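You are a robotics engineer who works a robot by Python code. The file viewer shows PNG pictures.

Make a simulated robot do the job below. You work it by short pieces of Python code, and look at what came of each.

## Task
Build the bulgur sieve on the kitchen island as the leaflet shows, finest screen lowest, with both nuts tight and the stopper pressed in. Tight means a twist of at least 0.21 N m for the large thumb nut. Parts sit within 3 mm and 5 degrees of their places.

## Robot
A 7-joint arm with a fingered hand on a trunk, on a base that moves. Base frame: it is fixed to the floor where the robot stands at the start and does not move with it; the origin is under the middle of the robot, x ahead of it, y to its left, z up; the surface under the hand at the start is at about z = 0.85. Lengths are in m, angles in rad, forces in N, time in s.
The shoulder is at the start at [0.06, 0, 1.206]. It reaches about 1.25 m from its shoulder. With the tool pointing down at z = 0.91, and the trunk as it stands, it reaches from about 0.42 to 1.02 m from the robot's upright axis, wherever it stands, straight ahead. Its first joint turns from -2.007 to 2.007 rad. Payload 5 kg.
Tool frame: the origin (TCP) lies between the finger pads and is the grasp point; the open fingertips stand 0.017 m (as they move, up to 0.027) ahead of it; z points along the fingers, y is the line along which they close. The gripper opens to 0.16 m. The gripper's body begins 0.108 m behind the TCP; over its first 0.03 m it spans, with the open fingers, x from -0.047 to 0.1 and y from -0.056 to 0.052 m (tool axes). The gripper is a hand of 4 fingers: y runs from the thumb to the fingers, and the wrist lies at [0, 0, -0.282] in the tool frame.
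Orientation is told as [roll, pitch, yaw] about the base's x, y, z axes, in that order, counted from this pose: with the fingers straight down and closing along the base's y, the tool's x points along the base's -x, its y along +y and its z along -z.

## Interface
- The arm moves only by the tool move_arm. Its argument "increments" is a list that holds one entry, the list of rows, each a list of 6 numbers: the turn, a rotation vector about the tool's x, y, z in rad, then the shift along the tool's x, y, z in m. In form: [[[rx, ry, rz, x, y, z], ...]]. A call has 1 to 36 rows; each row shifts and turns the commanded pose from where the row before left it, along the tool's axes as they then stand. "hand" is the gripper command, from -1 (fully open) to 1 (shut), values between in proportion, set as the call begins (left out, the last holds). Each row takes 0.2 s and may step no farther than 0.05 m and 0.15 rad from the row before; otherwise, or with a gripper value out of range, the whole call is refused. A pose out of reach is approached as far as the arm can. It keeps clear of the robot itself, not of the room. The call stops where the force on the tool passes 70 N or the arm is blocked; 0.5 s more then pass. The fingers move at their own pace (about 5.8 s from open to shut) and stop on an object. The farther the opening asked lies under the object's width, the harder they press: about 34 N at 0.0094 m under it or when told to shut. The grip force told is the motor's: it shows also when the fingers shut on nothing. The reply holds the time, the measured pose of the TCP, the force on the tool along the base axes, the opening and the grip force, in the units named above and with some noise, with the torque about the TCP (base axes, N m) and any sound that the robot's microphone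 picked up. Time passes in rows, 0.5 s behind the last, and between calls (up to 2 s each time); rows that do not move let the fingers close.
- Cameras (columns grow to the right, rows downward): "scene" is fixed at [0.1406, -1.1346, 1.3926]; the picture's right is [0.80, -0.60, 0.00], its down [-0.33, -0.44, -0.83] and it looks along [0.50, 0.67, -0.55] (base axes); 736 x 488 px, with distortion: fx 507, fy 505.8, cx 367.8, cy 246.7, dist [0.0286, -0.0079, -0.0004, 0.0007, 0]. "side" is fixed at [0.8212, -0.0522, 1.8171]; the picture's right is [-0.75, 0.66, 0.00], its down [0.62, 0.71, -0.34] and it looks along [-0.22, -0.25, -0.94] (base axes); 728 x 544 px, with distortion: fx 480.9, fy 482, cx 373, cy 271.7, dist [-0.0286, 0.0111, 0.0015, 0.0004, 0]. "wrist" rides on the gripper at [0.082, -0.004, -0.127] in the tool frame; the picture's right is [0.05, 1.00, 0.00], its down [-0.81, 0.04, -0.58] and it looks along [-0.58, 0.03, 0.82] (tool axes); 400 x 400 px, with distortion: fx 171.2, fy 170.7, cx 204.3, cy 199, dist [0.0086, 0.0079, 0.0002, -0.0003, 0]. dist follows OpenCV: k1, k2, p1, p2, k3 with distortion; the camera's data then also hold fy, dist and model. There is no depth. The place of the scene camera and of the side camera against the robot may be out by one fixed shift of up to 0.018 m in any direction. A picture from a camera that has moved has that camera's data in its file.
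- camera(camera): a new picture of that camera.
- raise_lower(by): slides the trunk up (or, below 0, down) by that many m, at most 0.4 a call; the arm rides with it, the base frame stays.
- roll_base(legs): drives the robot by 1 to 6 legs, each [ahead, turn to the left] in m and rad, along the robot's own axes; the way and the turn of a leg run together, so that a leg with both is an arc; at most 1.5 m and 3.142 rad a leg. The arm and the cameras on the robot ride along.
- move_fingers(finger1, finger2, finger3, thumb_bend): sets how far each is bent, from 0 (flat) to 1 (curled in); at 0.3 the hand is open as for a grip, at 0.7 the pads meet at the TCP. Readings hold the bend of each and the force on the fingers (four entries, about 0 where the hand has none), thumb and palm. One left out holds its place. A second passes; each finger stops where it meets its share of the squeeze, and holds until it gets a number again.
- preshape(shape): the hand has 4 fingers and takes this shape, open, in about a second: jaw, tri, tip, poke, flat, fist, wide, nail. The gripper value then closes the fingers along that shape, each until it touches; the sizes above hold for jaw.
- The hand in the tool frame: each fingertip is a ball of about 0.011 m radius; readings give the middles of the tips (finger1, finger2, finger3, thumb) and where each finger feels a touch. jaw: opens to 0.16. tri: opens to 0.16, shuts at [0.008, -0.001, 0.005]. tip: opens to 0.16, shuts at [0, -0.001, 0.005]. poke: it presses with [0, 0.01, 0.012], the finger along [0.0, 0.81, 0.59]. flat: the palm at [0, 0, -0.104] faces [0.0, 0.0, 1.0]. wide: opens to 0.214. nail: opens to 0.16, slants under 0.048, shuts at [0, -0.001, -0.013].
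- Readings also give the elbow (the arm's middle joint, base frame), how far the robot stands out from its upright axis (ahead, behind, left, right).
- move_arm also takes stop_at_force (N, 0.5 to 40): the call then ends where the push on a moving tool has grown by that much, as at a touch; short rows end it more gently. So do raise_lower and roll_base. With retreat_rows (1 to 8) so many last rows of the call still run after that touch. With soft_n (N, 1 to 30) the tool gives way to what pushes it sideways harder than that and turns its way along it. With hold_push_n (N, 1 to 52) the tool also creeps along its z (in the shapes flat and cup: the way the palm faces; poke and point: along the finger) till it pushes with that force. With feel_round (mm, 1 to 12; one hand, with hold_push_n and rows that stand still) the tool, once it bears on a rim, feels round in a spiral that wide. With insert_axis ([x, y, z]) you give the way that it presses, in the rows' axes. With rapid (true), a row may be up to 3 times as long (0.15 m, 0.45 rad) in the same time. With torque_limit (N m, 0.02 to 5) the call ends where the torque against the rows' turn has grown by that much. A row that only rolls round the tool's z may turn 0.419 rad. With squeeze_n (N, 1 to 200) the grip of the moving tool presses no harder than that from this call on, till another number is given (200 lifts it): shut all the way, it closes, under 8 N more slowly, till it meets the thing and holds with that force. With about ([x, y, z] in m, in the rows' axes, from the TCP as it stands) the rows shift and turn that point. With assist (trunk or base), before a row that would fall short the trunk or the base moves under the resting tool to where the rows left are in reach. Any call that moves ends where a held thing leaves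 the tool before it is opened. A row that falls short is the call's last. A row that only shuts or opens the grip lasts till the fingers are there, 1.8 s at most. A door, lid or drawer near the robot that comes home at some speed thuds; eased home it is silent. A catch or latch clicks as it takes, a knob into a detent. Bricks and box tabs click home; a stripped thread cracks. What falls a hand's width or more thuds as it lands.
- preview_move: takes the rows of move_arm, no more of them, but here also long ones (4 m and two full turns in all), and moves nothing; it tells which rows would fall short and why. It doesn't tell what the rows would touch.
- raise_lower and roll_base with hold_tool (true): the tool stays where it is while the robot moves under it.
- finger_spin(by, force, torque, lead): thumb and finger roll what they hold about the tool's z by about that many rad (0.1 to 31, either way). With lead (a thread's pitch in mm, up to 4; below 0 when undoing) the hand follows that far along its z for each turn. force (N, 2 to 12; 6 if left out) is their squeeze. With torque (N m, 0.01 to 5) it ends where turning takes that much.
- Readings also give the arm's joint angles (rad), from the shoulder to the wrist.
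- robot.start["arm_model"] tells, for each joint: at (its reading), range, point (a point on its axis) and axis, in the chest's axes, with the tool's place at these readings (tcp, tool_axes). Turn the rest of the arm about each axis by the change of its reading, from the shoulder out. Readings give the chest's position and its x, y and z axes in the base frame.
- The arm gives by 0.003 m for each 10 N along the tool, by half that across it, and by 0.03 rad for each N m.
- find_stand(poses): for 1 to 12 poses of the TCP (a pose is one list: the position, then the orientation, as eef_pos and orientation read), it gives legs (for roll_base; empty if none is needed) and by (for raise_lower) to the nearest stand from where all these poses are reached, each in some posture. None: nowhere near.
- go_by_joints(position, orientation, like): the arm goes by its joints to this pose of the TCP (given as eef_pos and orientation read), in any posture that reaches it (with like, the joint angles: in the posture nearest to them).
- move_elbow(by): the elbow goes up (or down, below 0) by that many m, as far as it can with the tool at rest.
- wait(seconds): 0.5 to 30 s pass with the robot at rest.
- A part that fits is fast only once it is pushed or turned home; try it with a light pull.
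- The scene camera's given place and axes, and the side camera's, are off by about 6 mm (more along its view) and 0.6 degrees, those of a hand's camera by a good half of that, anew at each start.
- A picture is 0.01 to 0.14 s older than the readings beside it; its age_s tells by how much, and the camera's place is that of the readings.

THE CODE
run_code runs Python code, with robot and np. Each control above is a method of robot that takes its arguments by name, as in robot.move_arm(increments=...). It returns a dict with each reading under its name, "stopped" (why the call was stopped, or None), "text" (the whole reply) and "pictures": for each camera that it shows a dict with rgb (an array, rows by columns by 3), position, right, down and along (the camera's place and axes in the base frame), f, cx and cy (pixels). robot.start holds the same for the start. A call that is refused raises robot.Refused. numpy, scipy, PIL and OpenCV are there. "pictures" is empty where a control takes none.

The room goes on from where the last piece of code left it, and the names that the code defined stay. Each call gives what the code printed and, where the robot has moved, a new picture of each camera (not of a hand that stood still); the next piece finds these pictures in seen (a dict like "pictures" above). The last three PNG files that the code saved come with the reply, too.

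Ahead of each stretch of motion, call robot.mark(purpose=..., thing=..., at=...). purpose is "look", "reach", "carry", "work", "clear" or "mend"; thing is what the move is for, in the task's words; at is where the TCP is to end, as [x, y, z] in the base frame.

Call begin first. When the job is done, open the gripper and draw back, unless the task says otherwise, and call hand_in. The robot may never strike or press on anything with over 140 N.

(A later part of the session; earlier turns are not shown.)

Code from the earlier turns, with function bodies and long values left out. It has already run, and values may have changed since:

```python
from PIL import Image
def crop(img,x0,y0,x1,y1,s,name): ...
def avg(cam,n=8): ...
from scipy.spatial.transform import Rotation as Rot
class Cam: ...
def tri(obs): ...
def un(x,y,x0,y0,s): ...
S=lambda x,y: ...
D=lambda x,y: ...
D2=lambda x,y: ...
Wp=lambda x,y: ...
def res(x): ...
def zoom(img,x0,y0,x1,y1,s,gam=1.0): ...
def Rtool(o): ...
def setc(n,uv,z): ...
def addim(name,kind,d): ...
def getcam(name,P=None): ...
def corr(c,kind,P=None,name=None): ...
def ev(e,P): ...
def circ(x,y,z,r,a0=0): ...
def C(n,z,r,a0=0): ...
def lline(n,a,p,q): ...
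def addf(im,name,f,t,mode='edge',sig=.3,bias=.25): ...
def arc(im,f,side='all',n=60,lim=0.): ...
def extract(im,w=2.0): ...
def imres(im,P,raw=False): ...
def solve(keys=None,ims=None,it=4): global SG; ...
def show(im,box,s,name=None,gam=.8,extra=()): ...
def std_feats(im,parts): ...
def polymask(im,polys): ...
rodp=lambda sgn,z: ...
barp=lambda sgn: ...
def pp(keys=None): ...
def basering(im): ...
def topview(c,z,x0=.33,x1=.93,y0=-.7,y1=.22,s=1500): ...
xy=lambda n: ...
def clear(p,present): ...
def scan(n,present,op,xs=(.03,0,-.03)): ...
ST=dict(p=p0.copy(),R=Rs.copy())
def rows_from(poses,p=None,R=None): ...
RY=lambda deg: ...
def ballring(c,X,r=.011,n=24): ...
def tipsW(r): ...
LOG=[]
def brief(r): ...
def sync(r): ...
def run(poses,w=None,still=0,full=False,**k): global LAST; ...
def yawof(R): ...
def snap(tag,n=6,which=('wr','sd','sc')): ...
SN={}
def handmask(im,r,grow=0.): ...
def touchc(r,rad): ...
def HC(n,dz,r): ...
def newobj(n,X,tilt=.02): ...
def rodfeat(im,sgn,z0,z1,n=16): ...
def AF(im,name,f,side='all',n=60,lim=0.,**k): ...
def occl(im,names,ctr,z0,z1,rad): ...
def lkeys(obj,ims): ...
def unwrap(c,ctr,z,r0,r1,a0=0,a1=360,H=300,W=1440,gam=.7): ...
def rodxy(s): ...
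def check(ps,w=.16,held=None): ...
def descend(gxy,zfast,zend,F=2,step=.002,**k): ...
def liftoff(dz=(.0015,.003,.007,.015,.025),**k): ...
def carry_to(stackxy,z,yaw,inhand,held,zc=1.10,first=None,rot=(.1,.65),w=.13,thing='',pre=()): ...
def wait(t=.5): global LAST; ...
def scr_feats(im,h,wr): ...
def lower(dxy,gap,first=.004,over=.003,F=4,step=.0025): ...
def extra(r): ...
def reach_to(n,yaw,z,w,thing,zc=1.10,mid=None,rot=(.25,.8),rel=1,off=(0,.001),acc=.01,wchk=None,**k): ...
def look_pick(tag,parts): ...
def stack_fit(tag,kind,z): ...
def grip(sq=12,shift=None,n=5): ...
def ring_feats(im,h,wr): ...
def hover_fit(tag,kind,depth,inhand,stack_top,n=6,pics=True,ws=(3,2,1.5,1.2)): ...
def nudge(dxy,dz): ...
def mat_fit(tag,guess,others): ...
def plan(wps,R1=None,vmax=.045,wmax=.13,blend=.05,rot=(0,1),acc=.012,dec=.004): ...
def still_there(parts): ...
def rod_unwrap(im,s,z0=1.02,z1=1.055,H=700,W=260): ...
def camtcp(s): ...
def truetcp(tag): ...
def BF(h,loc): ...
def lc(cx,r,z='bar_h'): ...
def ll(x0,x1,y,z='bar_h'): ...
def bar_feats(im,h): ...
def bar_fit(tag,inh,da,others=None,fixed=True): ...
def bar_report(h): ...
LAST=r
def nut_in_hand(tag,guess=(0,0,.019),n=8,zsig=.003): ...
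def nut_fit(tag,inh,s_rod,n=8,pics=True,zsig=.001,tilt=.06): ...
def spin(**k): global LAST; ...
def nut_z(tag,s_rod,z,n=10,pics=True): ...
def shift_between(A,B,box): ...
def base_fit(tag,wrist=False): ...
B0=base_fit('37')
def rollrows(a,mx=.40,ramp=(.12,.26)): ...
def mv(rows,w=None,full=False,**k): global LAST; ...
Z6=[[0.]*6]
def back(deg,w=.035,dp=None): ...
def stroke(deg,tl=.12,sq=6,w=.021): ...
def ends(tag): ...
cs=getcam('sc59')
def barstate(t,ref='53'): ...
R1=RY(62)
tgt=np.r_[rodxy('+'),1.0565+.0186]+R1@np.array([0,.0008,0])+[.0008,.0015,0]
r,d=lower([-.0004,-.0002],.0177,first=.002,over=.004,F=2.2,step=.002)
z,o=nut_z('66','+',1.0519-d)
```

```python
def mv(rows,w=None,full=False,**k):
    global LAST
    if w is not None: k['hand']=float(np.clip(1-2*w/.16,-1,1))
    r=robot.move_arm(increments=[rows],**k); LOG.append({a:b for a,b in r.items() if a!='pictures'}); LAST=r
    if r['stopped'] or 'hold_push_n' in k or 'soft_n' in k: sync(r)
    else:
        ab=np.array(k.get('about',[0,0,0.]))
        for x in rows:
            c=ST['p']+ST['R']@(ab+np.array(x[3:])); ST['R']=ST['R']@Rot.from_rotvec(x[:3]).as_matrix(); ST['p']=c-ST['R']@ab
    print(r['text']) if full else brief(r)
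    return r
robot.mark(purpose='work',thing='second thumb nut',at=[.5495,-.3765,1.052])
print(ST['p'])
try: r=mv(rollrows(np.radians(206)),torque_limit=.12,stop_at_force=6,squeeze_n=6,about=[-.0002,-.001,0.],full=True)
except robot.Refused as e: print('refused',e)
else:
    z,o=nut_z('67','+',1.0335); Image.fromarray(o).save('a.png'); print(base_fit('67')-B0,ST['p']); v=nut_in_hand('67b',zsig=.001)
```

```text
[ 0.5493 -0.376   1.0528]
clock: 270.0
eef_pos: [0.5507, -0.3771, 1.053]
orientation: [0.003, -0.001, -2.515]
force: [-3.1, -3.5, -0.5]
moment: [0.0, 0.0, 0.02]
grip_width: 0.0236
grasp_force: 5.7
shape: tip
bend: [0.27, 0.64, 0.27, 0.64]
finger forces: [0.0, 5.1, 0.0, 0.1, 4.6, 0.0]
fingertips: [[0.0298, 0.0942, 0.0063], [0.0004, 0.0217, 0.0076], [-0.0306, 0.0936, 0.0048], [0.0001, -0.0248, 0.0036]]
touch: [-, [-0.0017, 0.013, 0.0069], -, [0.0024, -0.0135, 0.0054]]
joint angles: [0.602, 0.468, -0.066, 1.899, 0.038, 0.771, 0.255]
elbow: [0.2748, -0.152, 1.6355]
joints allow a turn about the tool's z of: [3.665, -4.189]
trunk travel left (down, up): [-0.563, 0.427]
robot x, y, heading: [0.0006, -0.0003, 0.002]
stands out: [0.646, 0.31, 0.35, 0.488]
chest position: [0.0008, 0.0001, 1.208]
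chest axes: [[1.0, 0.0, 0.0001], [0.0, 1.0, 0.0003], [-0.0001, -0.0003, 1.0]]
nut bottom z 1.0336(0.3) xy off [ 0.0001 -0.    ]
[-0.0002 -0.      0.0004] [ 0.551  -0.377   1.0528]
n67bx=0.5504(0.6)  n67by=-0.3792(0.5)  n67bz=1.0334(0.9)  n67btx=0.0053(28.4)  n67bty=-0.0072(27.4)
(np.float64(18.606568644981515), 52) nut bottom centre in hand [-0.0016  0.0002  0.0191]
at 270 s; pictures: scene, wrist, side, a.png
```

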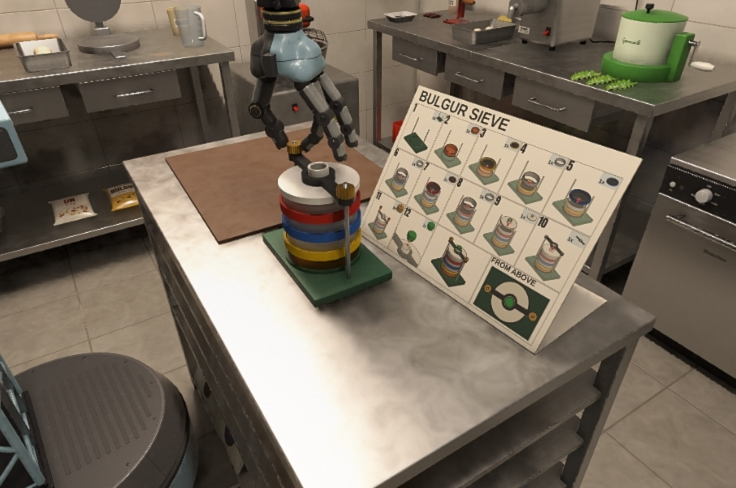

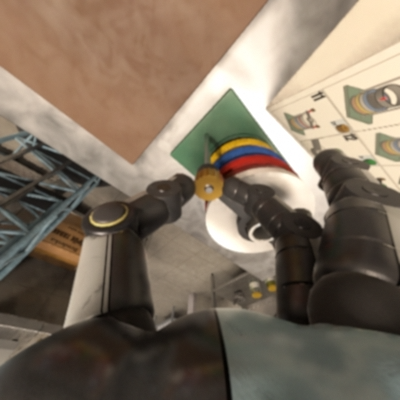

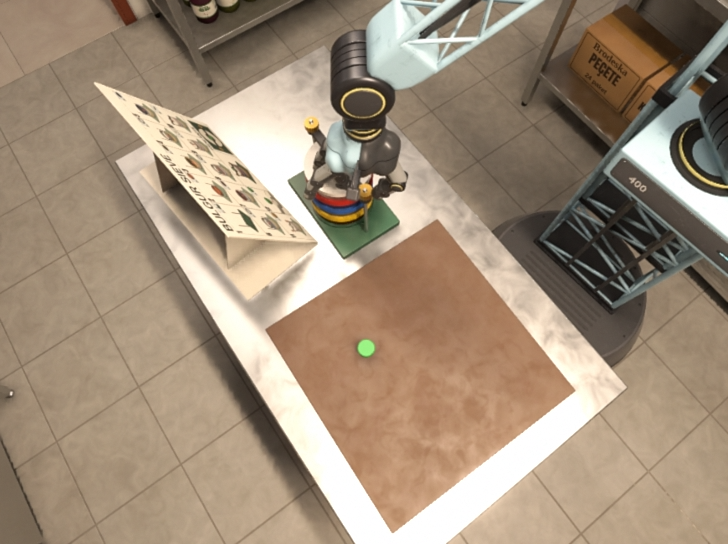

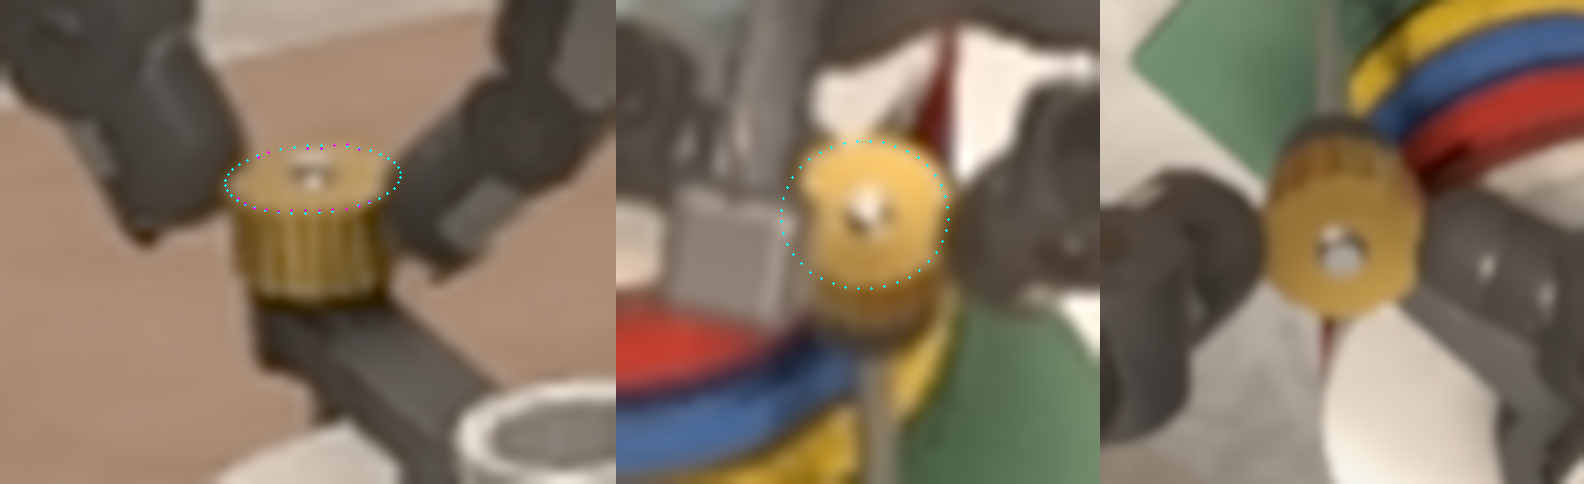

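```python
def stroke(deg,tl=.12,sq=6,w=.021,dp=None,F=7):
    rows=rollrows(np.radians(deg))
    if dp is not None: rows[0][3:]=[float(x) for x in ST['R'].T@np.array(dp)]
    r=mv(Z6+rows,w=w,squeeze_n=sq,torque_limit=tl,stop_at_force=F); extra(r); return r
PA=np.array([.5502,-.3766,1.0499]); PB=np.array([.5498,-.3777,1.0496])
robot.mark(purpose='work',thing='second thumb nut',at=[float(x) for x in PB])
oo=[]
for i in range(4):
    r=back(218,dp=PA-ST['p'])
    if r['stopped']: break
    r=stroke(218,dp=PB-ST['p'])
    z,o=nut_z('%d'%(68+i),'+',z-.00075); oo.append(o)
    if r['stopped'] or np.hypot(*r['force'][:2])>5.5: break
print(base_fit('%d'%(68+len(oo)-1))-B0)
Image.fromarray(np.vstack(oo[-3:])).save('a.png')
```

```text
t 274.4 stop None pos [0.55, -0.3762, 1.0507] rpy° [ 0.06  0.11 74.26] F [-1.4, -0.8, 0.7] M [-0.02, 0.03, 0.01] w 0.033 gf 0.0
t 278.0 stop None pos [0.5488, -0.3795, 1.0488] rpy° [  -0.06    0.17 -143.87] F [-3.7, -1.9, -0.6] M [-0.03, -0.01, 0.07] w 0.023 gf 5.8
    finger forces: [0.1, 5.5, 0.0, 0.0, 5.8, 0.1]
    touch: [-, [-0.0013, 0.0138, 0.0056], -, [0.0013, -0.0138, 0.0044]]
nut bottom z 1.0328(0.3) xy off [-0.0001  0.    ]
t 282.0 stop None pos [0.5508, -0.3754, 1.0496] rpy° [ 0.    0.11 74.6 ] F [-0.5, 0.8, 0.2] M [0.0, 0.0, -0.03] w 0.0339 gf 0.1
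t 285.5 stop None pos [0.5494, -0.3773, 1.0504] rpy° [  -0.06    0.06 -144.04] F [-1.1, -1.7, 0.1] M [-0.03, 0.02, 0.01] w 0.0227 gf 5.4
    finger forces: [0.0, 5.3, 0.0, 0.0, 4.9, 0.1]
    touch: [-, [-0.001, 0.0125, 0.0076], -, [0.0008, -0.0134, 0.0045]]
nut bottom z 1.0315(0.3) xy off [-0.  0.]
t 289.5 stop None pos [0.5509, -0.3754, 1.0504] rpy° [ 0.17  0.   74.37] F [-0.2, 0.5, -0.4] M [-0.01, -0.02, -0.02] w 0.0356 gf 0.2
t 293.3 stop None pos [0.549, -0.379, 1.0499] rpy° [   0.      0.17 -144.1 ] F [-2.4, -1.5, 0.7] M [-0.03, -0.03, 0.0] w 0.0238 gf 6.2
    finger forces: [0.1, 5.0, 0.0, 0.0, 5.2, 0.0]
    touch: [-, [-0.0013, 0.0128, 0.0061], -, [0.001, -0.0131, 0.0045]]
nut bottom z 1.0309(0.3) xy off [-0.  0.]
t 297.3 stop None pos [0.5494, -0.3768, 1.0504] rpy° [-0.06  0.34 74.6 ] F [-1.1, 0.1, 0.1] M [0.0, 0.0, 0.0] w 0.0346 gf 0.0
t 300.8 stop None pos [0.5497, -0.3794, 1.0491] rpy° [  -0.06    0.11 -144.27] F [-2.7, -1.9, 0.4] M [0.01, 0.0, 0.03] w 0.0238 gf 5.7
    finger forces: [0.0, 4.3, 0.0, 0.0, 4.7, 0.1]
    touch: [-, [-0.0012, 0.0132, 0.0056], -, [0.0009, -0.0138, 0.0044]]
nut bottom z 1.0306(0.3) xy off [ 0. -0.]
[-0.0003 -0.0006 -0.0019]
at 301 s; pictures: scene, wrist, side, a.png
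```

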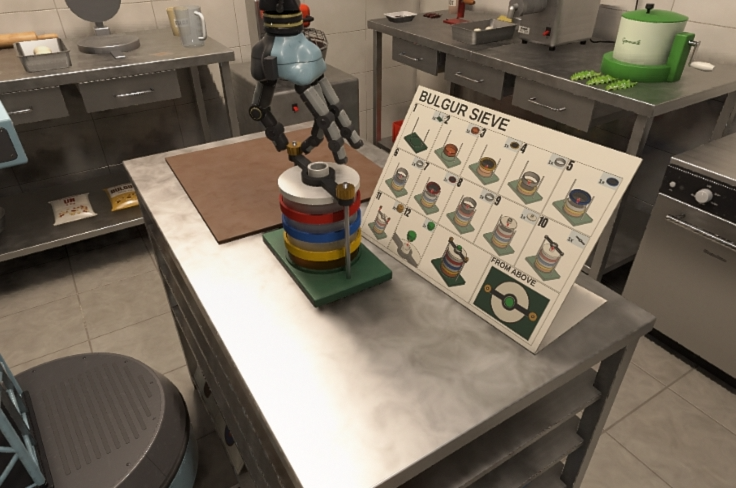

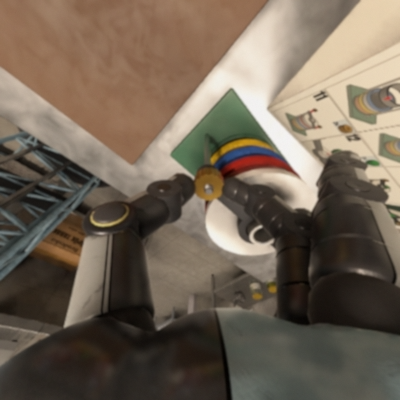

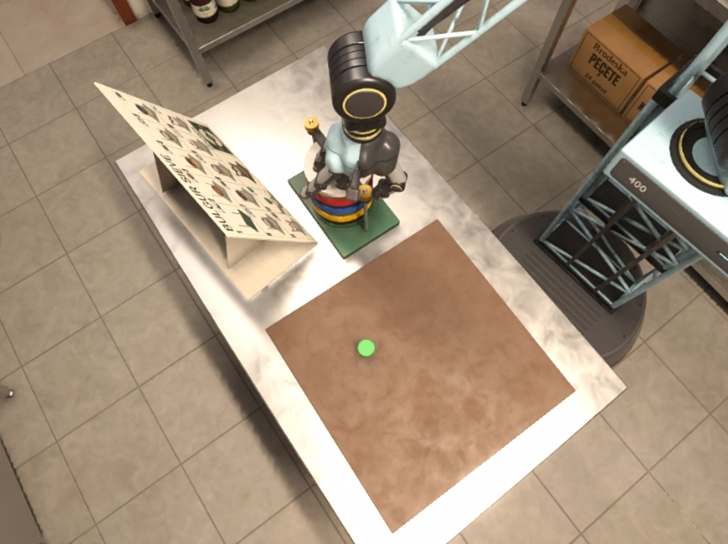

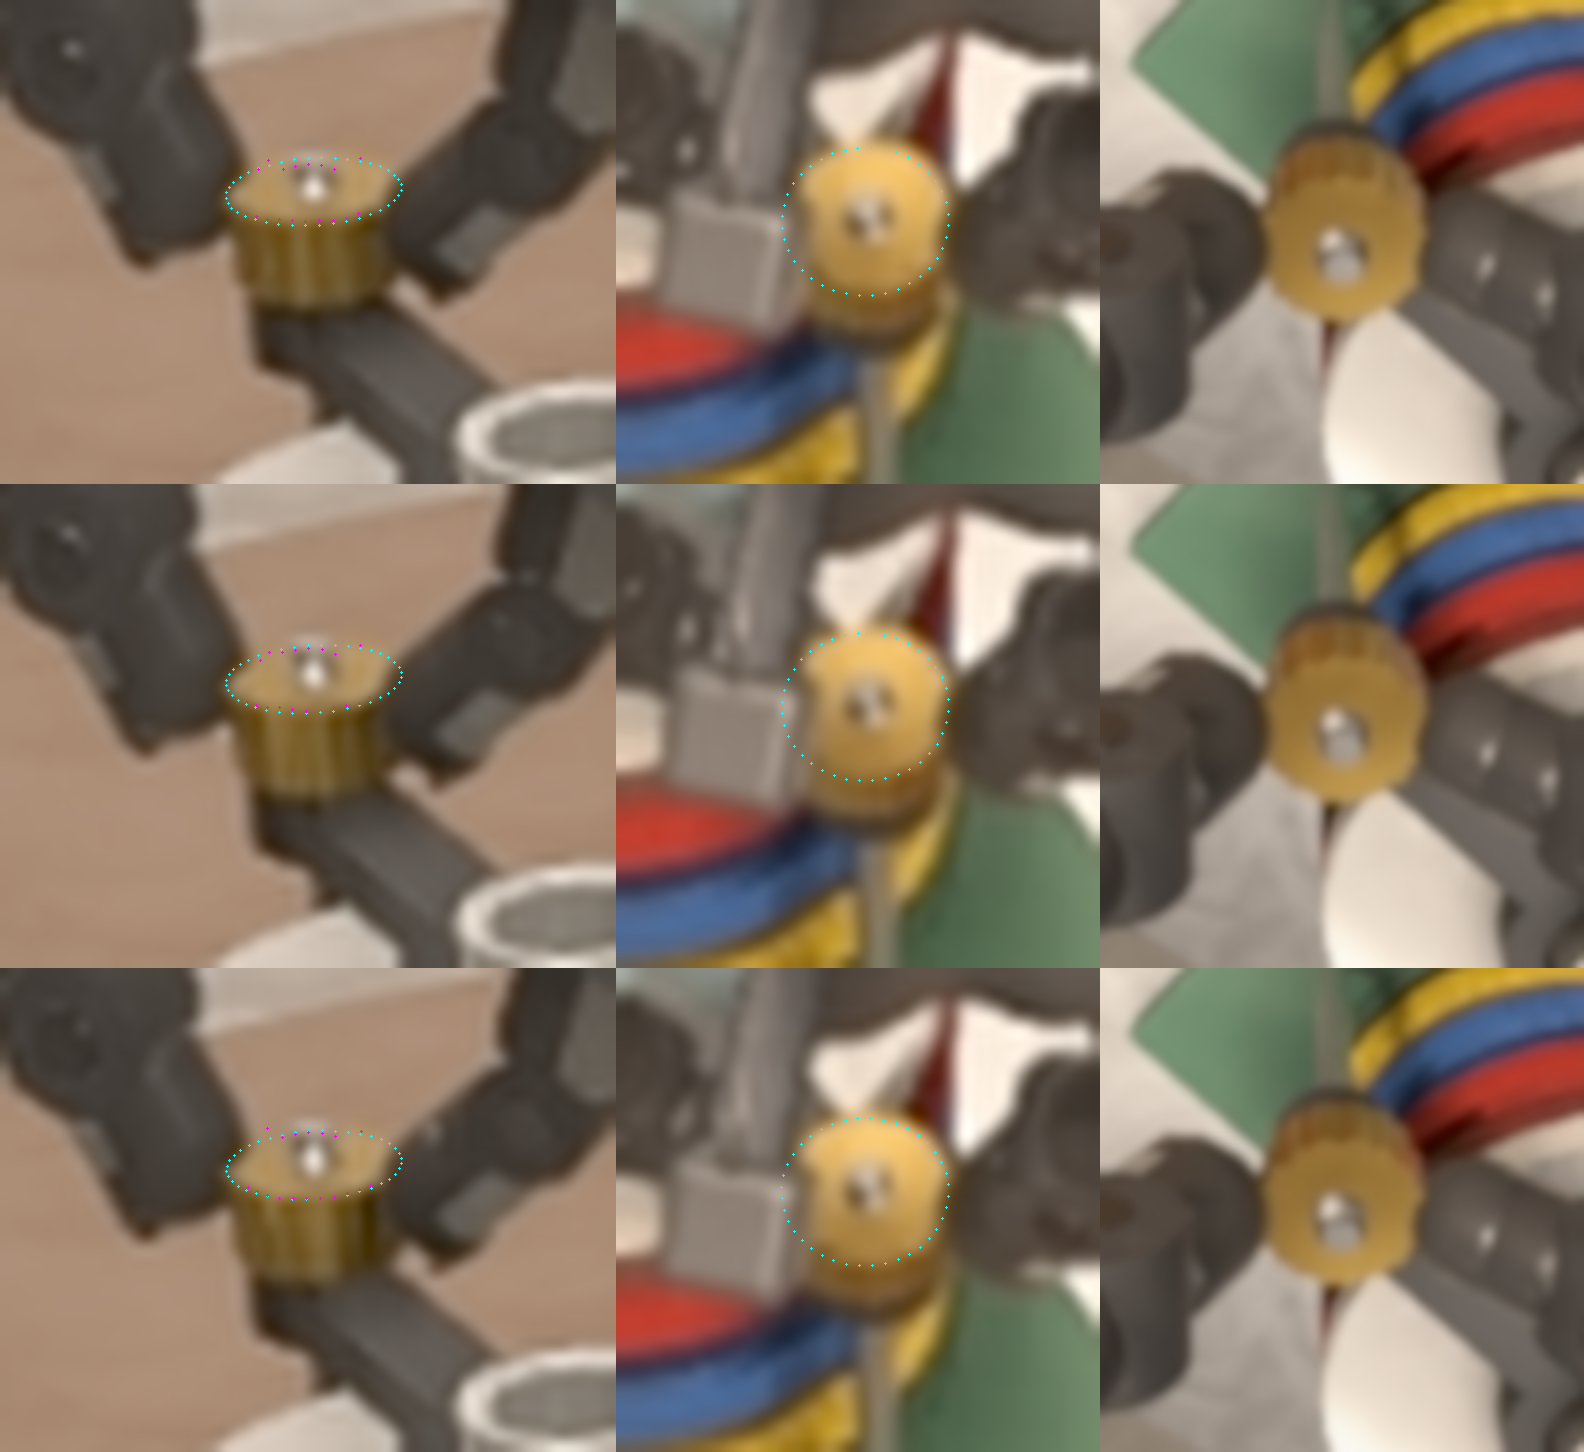

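```python
PA=np.array([.5500,-.3771,1.0497]); PB=np.array([.5492,-.3785,1.0496])
robot.mark(purpose='work',thing='second thumb nut',at=[float(x) for x in PB])
r=back(218,dp=PA-ST['p'])
if not r['stopped']: r=stroke(218,dp=PB-ST['p'],tl=.10)
z,o=nut_z('72','+',z-.00075); print(base_fit('72')-B0); Image.fromarray(o).save('a.png'); barstate('72','71')
def prof(t):
    B=SN[t]['sc']['rgb']; u=cs.proj(np.r_[rodxy('-'),1.018])[0].astype(int); v=cs.proj(np.r_[rodxy('+'),1.03])[0].astype(int)
    print(t,'far',np.round(B[u[1]-3:u[1]+10,u[0]-2:u[0]+3].mean((1,2))),'near nut',np.round((B[v[1]-9:v[1]+7,v[0]-3:v[0]+2]).mean((1,2))),'boss',np.round((B[v[1]+4:v[1]+11,v[0]-5:v[0]-2]).mean((1,2))))
for t in('66','67','68','69','70','71','72'): prof(t)
```

```text
t 304.7 stop None pos [0.5495, -0.3773, 1.0505] rpy° [ 0.23  0.11 74.26] F [0.1, -0.1, 0.4] M [-0.02, 0.0, -0.01] w 0.0337 gf 0.1
t 308.2 stop None pos [0.5486, -0.3772, 1.0501] rpy° [  -0.06    0.06 -143.81] F [0.2, 0.8, -0.5] M [0.04, 0.01, 0.04] w 0.0229 gf 6.0
    finger forces: [0.1, 4.6, 0.0, 0.1, 4.6, 0.0]
    touch: [-, [-0.001, 0.0136, 0.006], -, [0.0011, -0.0132, 0.0049]]
nut bottom z 1.0299(0.3) xy off [ 0. -0.]
[-0.0003 -0.0006 -0.0021]
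72 vs 71 boss- (array([-0.07,  0.07], dtype=float32), 0.99) boss+ side (array([0.02, 0.1 ], dtype=float32), 0.94) boss+ scene (array([ 0.33, -0.11], dtype=float32), 0.94) [51. 53. 45. 25. 25. 26. 27. 27. 31. 51. 60. 60. 59.]
66 far [52. 53. 45. 25. 25. 26. 26. 26. 30. 52. 63. 62. 61.] near nut [113. 123. 127. 109.  71.  60.  60.  60.  60.  60.  63.  59.  26.  16.  19.  22.] boss [ 21.  23.  24.  24.  24.  48. 106.]
67 far [51. 52. 44. 24. 24. 26. 26. 26. 30. 50. 59. 59. 58.] near nut [ 93. 109. 112. 104.  80.  65.  66.  66.  64.  63.  64.  60.  22.  13.  19.  23.] boss [ 19.  23.  25.  25.  25.  46. 100.]
68 far [51. 52. 45. 25. 24. 26. 27. 27. 31. 51. 59. 59. 58.] near nut [ 93. 105. 129. 108.  84.  59.  54.  54.  54.  53.  53.  53.  33.  16.  20.  23.] boss [ 19.  23.  23.  24.  24.  46. 101.]
69 far [51. 52. 44. 24. 24. 26. 26. 26. 31. 51. 59. 59. 58.] near nut [ 96. 113. 135. 105.  91.  57.  45.  47.  47.  47.  47.  49.  38.  19.  20.  23.] boss [18. 21. 22. 24. 23. 41. 95.]
70 far [51. 52. 44. 25. 24. 26. 26. 26. 31. 51. 59. 59. 58.] near nut [ 95. 110. 131. 108.  93.  74.  56.  55.  55.  54.  54.  55.  53.  32.  21.  24.] boss [23. 19. 21. 21. 22. 40. 91.]
71 far [51. 52. 44. 24. 24. 25. 26. 26. 31. 51. 59. 59. 59.] near nut [ 93. 103. 128. 110.  96.  88.  59.  56.  55.  53.  50.  50.  50.  34.  22.  25.] boss [26. 19. 20. 20. 22. 40. 91.]
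72 far [51. 53. 45. 25. 25. 26. 27. 27. 31. 51. 60. 60. 59.] near nut [ 92. 100. 126. 118. 104.  89.  68.  58.  57.  56.  56.  55.  57.  51.  28.  22.] boss [ 39.  27.  27.  28.  32.  59. 105.]
at 308 s; pictures: scene, wrist, side, a.png
```

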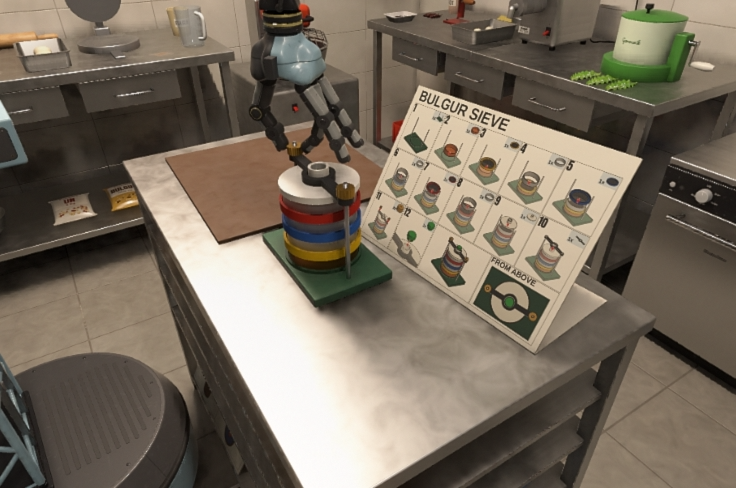

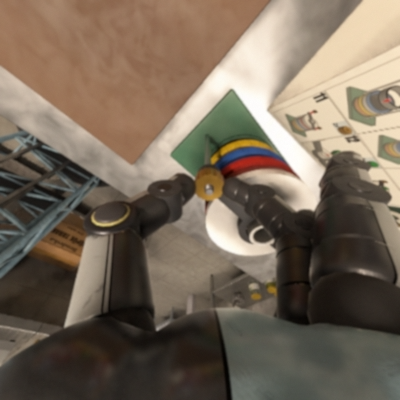

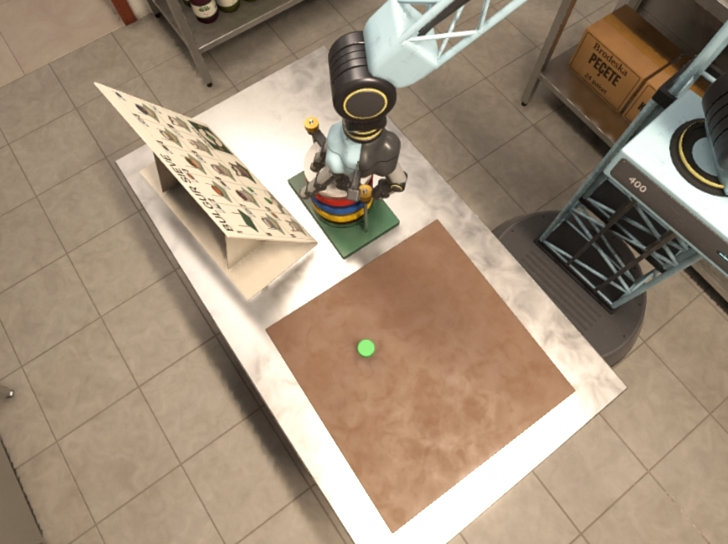

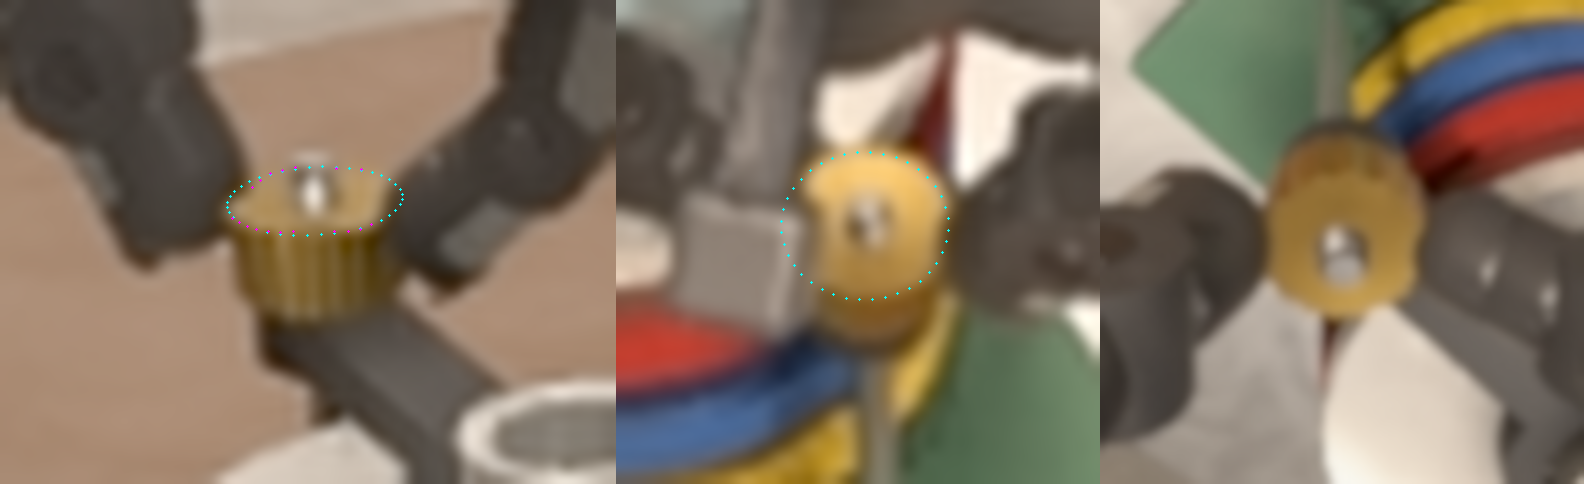

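```python
rs=[robot.camera(camera='wrist') for i in range(12)]
print(rs[0].keys()); print(rs[0]['text'][:600])
if 'moment' in rs[0]:
    M=np.array([x['moment'] for x in rs]); F=np.array([x['force'] for x in rs]); print(M.mean(0),M.std(0),F.mean(0),F.std(0),[x['clock'] for x in rs])
```

```text
dict_keys(['stopped', 'text', 'taken', 'pictures'])
taken
at 308 s; pictures: none, as the robot has not moved
```

```python
robot.mark(purpose='work',thing='second thumb nut',at=[float(x) for x in PB])
r=back(218,dp=PA+[0,0,-.0003]-ST['p'])
if not r['stopped']:
    rows=rollrows(np.radians(218),mx=.22,ramp=(.1,)); rows[0][3:]=[float(x) for x in ST['R'].T@(PB+[0,0,-.0003]-ST['p'])]
    r=mv(Z6+rows,w=.018,squeeze_n=10,torque_limit=.12,stop_at_force=8,full=True)
z,o=nut_z('73','+',z-.0003); print(base_fit('73')-B0); Image.fromarray(o).save('a.png'); barstate('73','72'); prof('73')
```

```text
t 312.4 stop None pos [0.549, -0.3762, 1.0499] rpy° [ 0.11  0.34 74.48] F [-0.2, 0.2, 0.7] M [-0.02, 0.0, 0.0] w 0.0335 gf 0.1
clock: 317.4
eef_pos: [0.5482, -0.3772, 1.0493]
orientation: [-0.001, 0.002, -2.511]
force: [-1.4, -0.5, 0.9]
moment: [-0.02, 0.0, 0.12]
grip_width: 0.0224
grasp_force: 10.0
shape: tip
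bend: [0.15, 0.65, 0.27, 0.64]
finger forces: [0.1, 9.3, 0.0, 0.0, 9.7, 0.0]
fingertips: [[0.0298, 0.108, -0.0006], [0.0002, 0.021, 0.0053], [-0.0294, 0.0943, 0.0036], [0.0007, -0.0235, 0.0035]]
touch: [-, [-0.0006, 0.0151, 0.0059], -, [0.0006, -0.0136, 0.0053]]
joint angles: [0.742, 0.476, 0.105, 1.897, -0.066, 0.773, 0.34]
elbow: [0.2585, -0.1783, 1.6321]
joints allow a turn about the tool's z of: [3.665, -4.189]
trunk travel left (down, up): [-0.563, 0.427]
robot x, y, heading: [0.0006, -0.0002, 0.002]
stands out: [0.654, 0.31, 0.35, 0.488]
chest position: [-0.0003, -0.0002, 1.2064]
chest axes: [[1.0, -0.0001, 0.0], [0.0001, 1.0, 0.0001], [0.0, -0.0001, 1.0]]
nut bottom z 1.0293(0.3) xy off [ 0.0003 -0.0002]
[-0.0003 -0.0006 -0.0019]
73 vs 72 boss- (array([-0.01, -0.02], dtype=float32), 0.99) boss+ side (array([-0.02,  0.26], dtype=float32), 0.95) boss+ scene (array([0. , 0.5], dtype=float32), 0.94) [53. 54. 46. 26. 25. 27. 27. 26. 30. 50. 59. 58. 57.]
73 far [53. 54. 46. 26. 25. 27. 27. 26. 30. 50. 59. 58. 57.] near nut [ 89.  92. 120. 115. 101.  90.  79.  57.  56.  56.  53.  52.  51.  51.  30.  22.] boss [44. 28. 25. 26. 27. 42. 88.]
at 317 s; pictures: scene, wrist, side, a.png
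```

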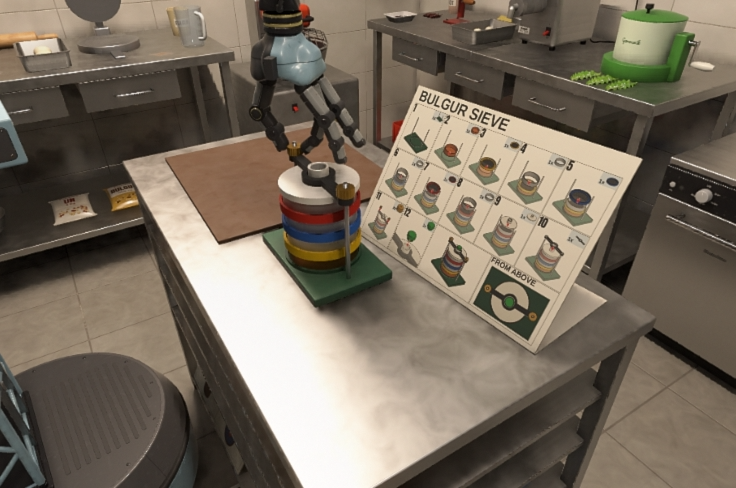

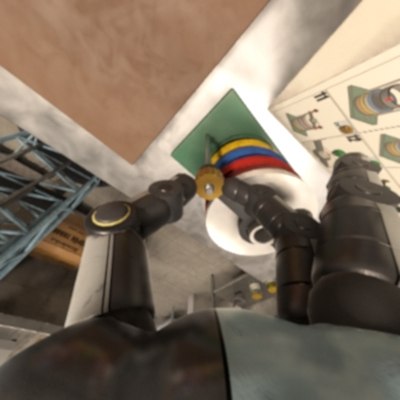

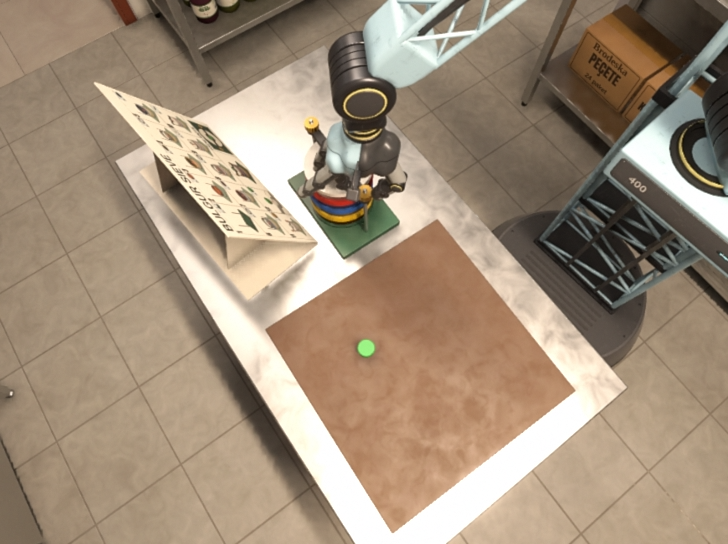

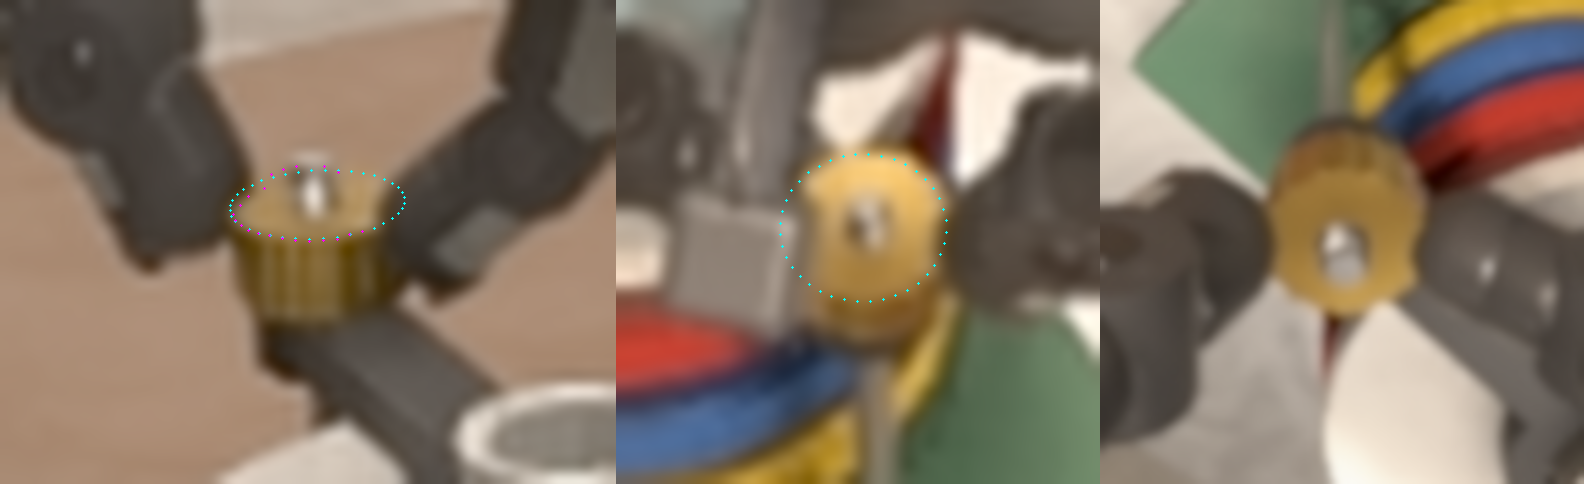

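```python
PC=np.array([.5492,-.3782,1.0440])
robot.mark(purpose='work',thing='second thumb nut',at=[float(x) for x in PC])
ps=[(ST['p'],RY(a)) for a in(-137,-120,-97,-80)]+[(ST['p']+(PC-ST['p'])*u,RY(a)) for u,a in((.4,-72),(.8,-64),(1,-58))]
rows=rows_from(ps)
for x in rows[:4]: x[0]=x[1]=x[3]=x[4]=x[5]=0.
r=mv(Z6+rows,w=.035,stop_at_force=6); extra(r)
v=nut_in_hand('74',guess=(0,0,.015),zsig=.001); print('nut-tcp',Rtool(r['orientation'])@v)
z,o=nut_z('74b','+',z); Image.fromarray(o).save('a.png')
```

```text
t 320.2 stop None pos [0.5476, -0.379, 1.0429] rpy° [  0.     0.   -57.58] F [0.1, 0.7, 0.3] M [-0.04, -0.01, 0.04] w 0.0344 gf 0.0
    finger forces: [0.1, 0.1, 0.0, 0.0, 0.0, 0.1]
n74x=0.5492(0.5)  n74y=-0.3803(0.6)  n74z=1.0280(0.9)  n74tx=-0.0126(25.8)  n74ty=0.0888(28.1)
(np.float64(15.112585526298044), 51) nut bottom centre in hand [-0.0019  0.0004  0.015 ]
nut-tcp [ 0.0014 -0.0014 -0.015 ]
nut bottom z 1.0293(20.0) xy off [0. 0.]
at 320 s; pictures: scene, wrist, side, a.png
```

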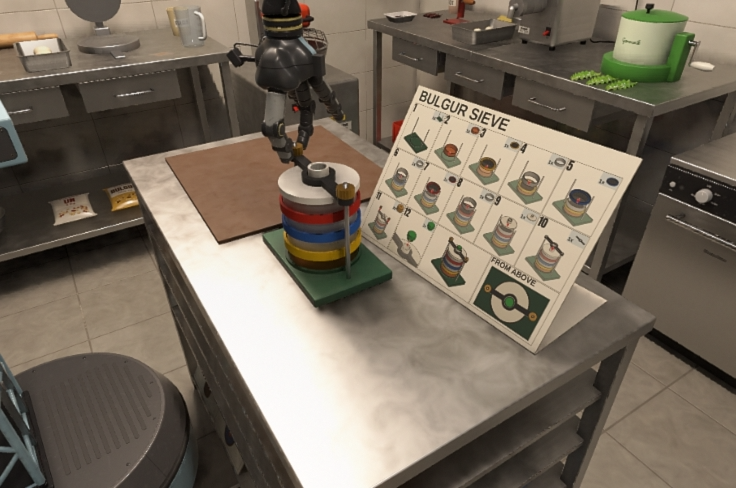

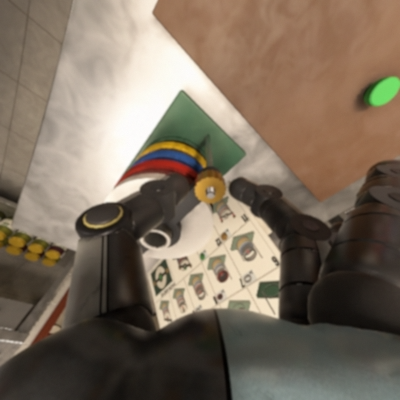

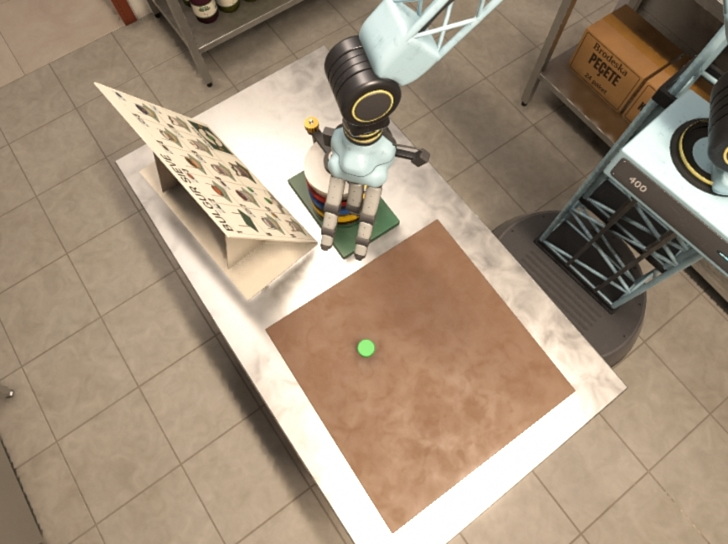

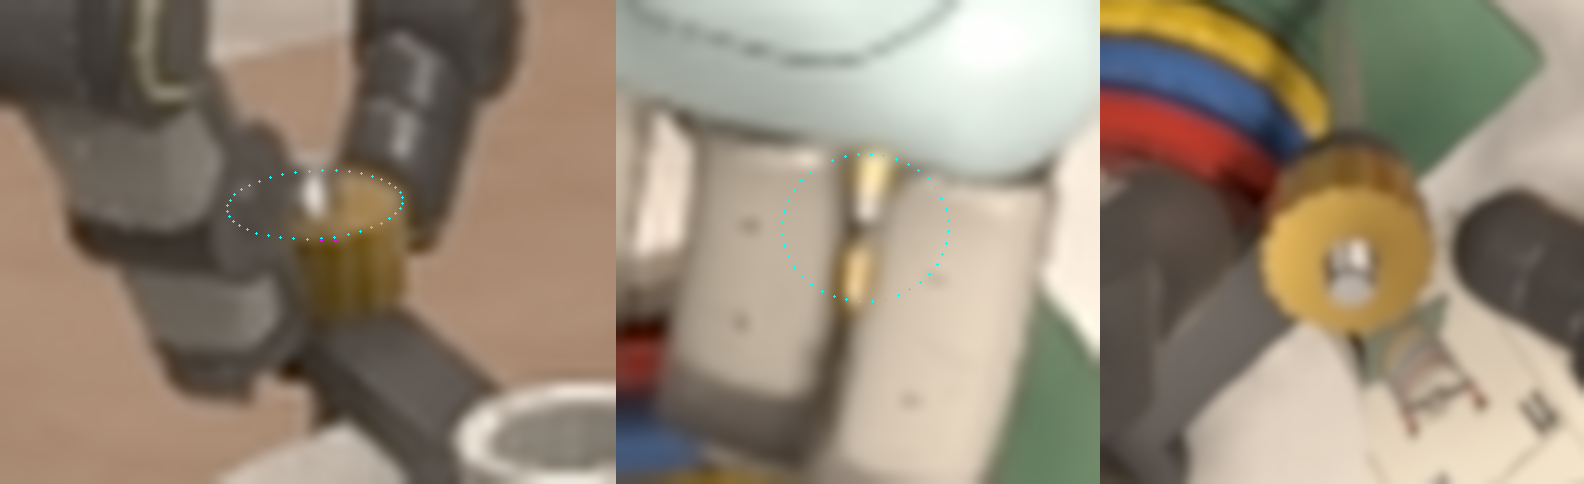

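```python
r=mv([[0,0,0,-.0011,.0006,0]]+Z6*2+[[0,0,.09,0,0,0]]*15,w=.012,squeeze_n=18,torque_limit=.27,full=True)
z,o=nut_z('75','+',1.029); print(base_fit('75')-B0); Image.fromarray(o).save('a.png'); barstate('75','73'); prof('75')
```

```text
clock: 324.5
eef_pos: [0.5487, -0.3789, 1.0439]
orientation: [0.001, 0.004, -2.354]
force: [-1.5, 1.5, 0.4]
moment: [-0.02, -0.03, 0.2]
grip_width: 0.0211
grasp_force: 18.0
shape: tip
bend: [0.27, 0.65, 0.27, 0.64]
finger forces: [0.0, 16.0, 0.0, 0.1, 17.3, 0.0]
fingertips: [[0.0301, 0.0942, 0.0046], [0.0001, 0.0195, 0.006], [-0.0302, 0.0947, 0.004], [0.0002, -0.0228, 0.0039]]
touch: [-, [0.0001, 0.0131, 0.0056], -, [0.0001, -0.0146, 0.0037]]
joint angles: [0.768, 0.485, 0.136, 1.901, -0.086, 0.761, 0.197]
elbow: [0.2587, -0.182, 1.6295]
joints allow a turn about the tool's z of: [3.84, -4.014]
trunk travel left (down, up): [-0.563, 0.427]
robot x, y, heading: [0.0006, -0.0002, 0.002]
stands out: [0.654, 0.31, 0.35, 0.483]
chest position: [0.0009, -0.0007, 1.2068]
chest axes: [[1.0, 0.0001, -0.0001], [-0.0001, 1.0, 0.0001], [0.0001, -0.0001, 1.0]]
nut bottom z 1.0293(0.3) xy off [ 0. -0.]
[-0.0002 -0.      0.0005]
75 vs 73 boss- (array([ 0.07, -0.12], dtype=float32), 0.99) boss+ side (array([-0.33,  1.4 ], dtype=float32), 0.6) boss+ scene (array([-0.19,  0.96], dtype=float32), 0.74) [53. 54. 46. 26. 25. 26. 27. 26. 32. 52. 59. 59. 57.]
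75 far [53. 54. 46. 26. 25. 26. 27. 26. 32. 52. 59. 59. 57.] near nut [ 94. 101. 125. 122. 111. 101.  87.  58.  58.  58.  57.  54.  53.  51.  37.  27.] boss [43. 23. 18. 19. 21. 26. 65.]
at 325 s; pictures: scene, wrist, side, a.png
```

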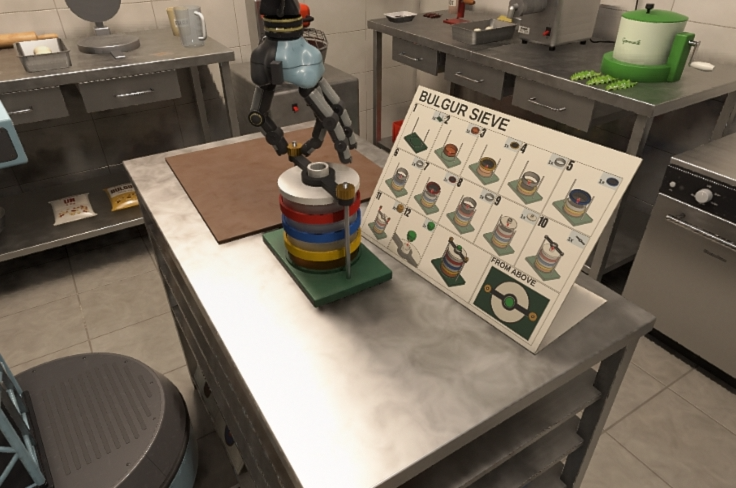

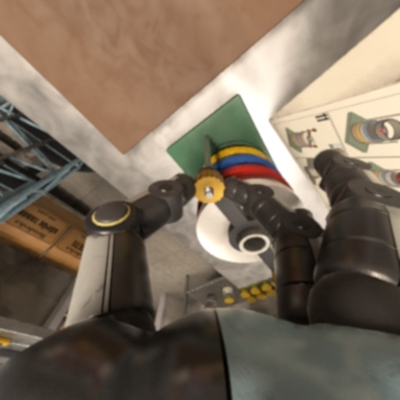

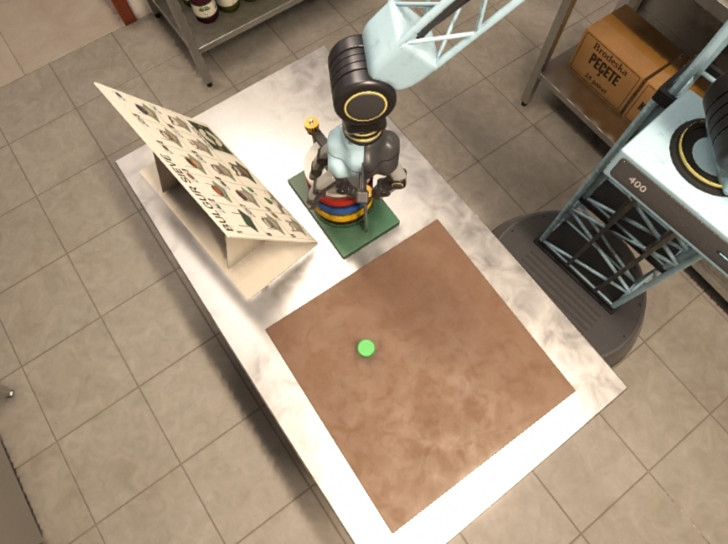

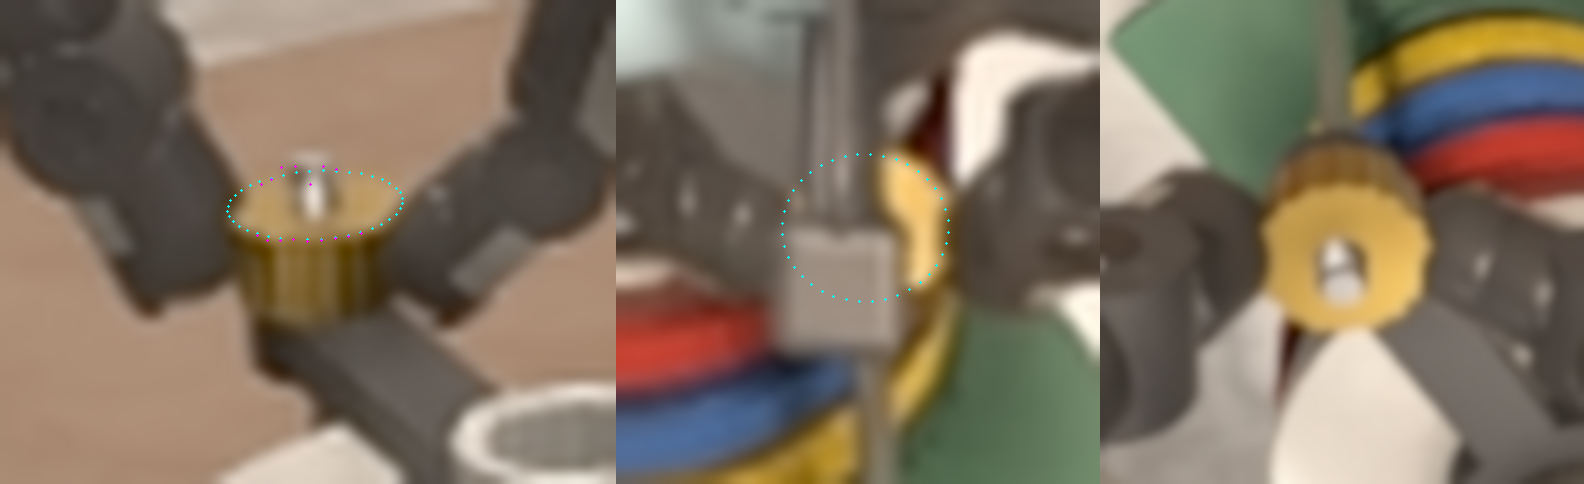

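```python
Image.fromarray(np.hstack([zoom(SN[t]['sc']['rgb'],270,135,372,280,6,.7) for t in('61','73','75')])).save('a.png')
Image.fromarray(np.hstack([zoom(SN[t]['sd']['rgb'],295,110,397,240,6,.7) for t in('61','73','75')])).save('b.png')
for t in('67','72','73','75'):
    A=SN['61']['sc']['rgb']; B=SN[t]['sc']['rgb']
    print(t,'neck',shift_between(A,B,(304,165,332,180)),'lidL',shift_between(A,B,(274,172,300,205)),'red',shift_between(A,B,(276,200,310,228)),'blue',shift_between(A,B,(279,222,310,245)),'yel',shift_between(A,B,(280,243,315,265)))
```

```text
67 neck (array([0.16, 0.1 ], dtype=float32), 0.83) lidL (array([-0.05, -0.01], dtype=float32), 0.98) red (array([-0.01, -0.05], dtype=float32), 0.99) blue (array([-0.05, -0.01], dtype=float32), 0.98) yel (array([-0.09, -0.08], dtype=float32), 0.98)
72 neck (array([0.23, 0.12], dtype=float32), 0.82) lidL (array([ 0.04, -0.02], dtype=float32), 0.97) red (array([-0.01, -0.04], dtype=float32), 0.99) blue (array([-0.03, -0.03], dtype=float32), 0.98) yel (array([-0.05, -0.07], dtype=float32), 0.98)
73 neck (array([0.2 , 0.23], dtype=float32), 0.81) lidL (array([-0.01,  0.16], dtype=float32), 0.97) red (array([-0.09,  0.08], dtype=float32), 0.98) blue (array([-0.04,  0.01], dtype=float32), 0.97) yel (array([-0.03, -0.06], dtype=float32), 0.98)
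75 neck (array([-0.12,  0.29], dtype=float32), 0.8) lidL (array([-0.28,  0.23], dtype=float32), 0.94) red (array([-0.22,  0.11], dtype=float32), 0.96) blue (array([-0.22,  0.06], dtype=float32), 0.95) yel (array([-0.07, -0.01], dtype=float32), 0.97)
at 325 s; pictures: a.png, b.png
```

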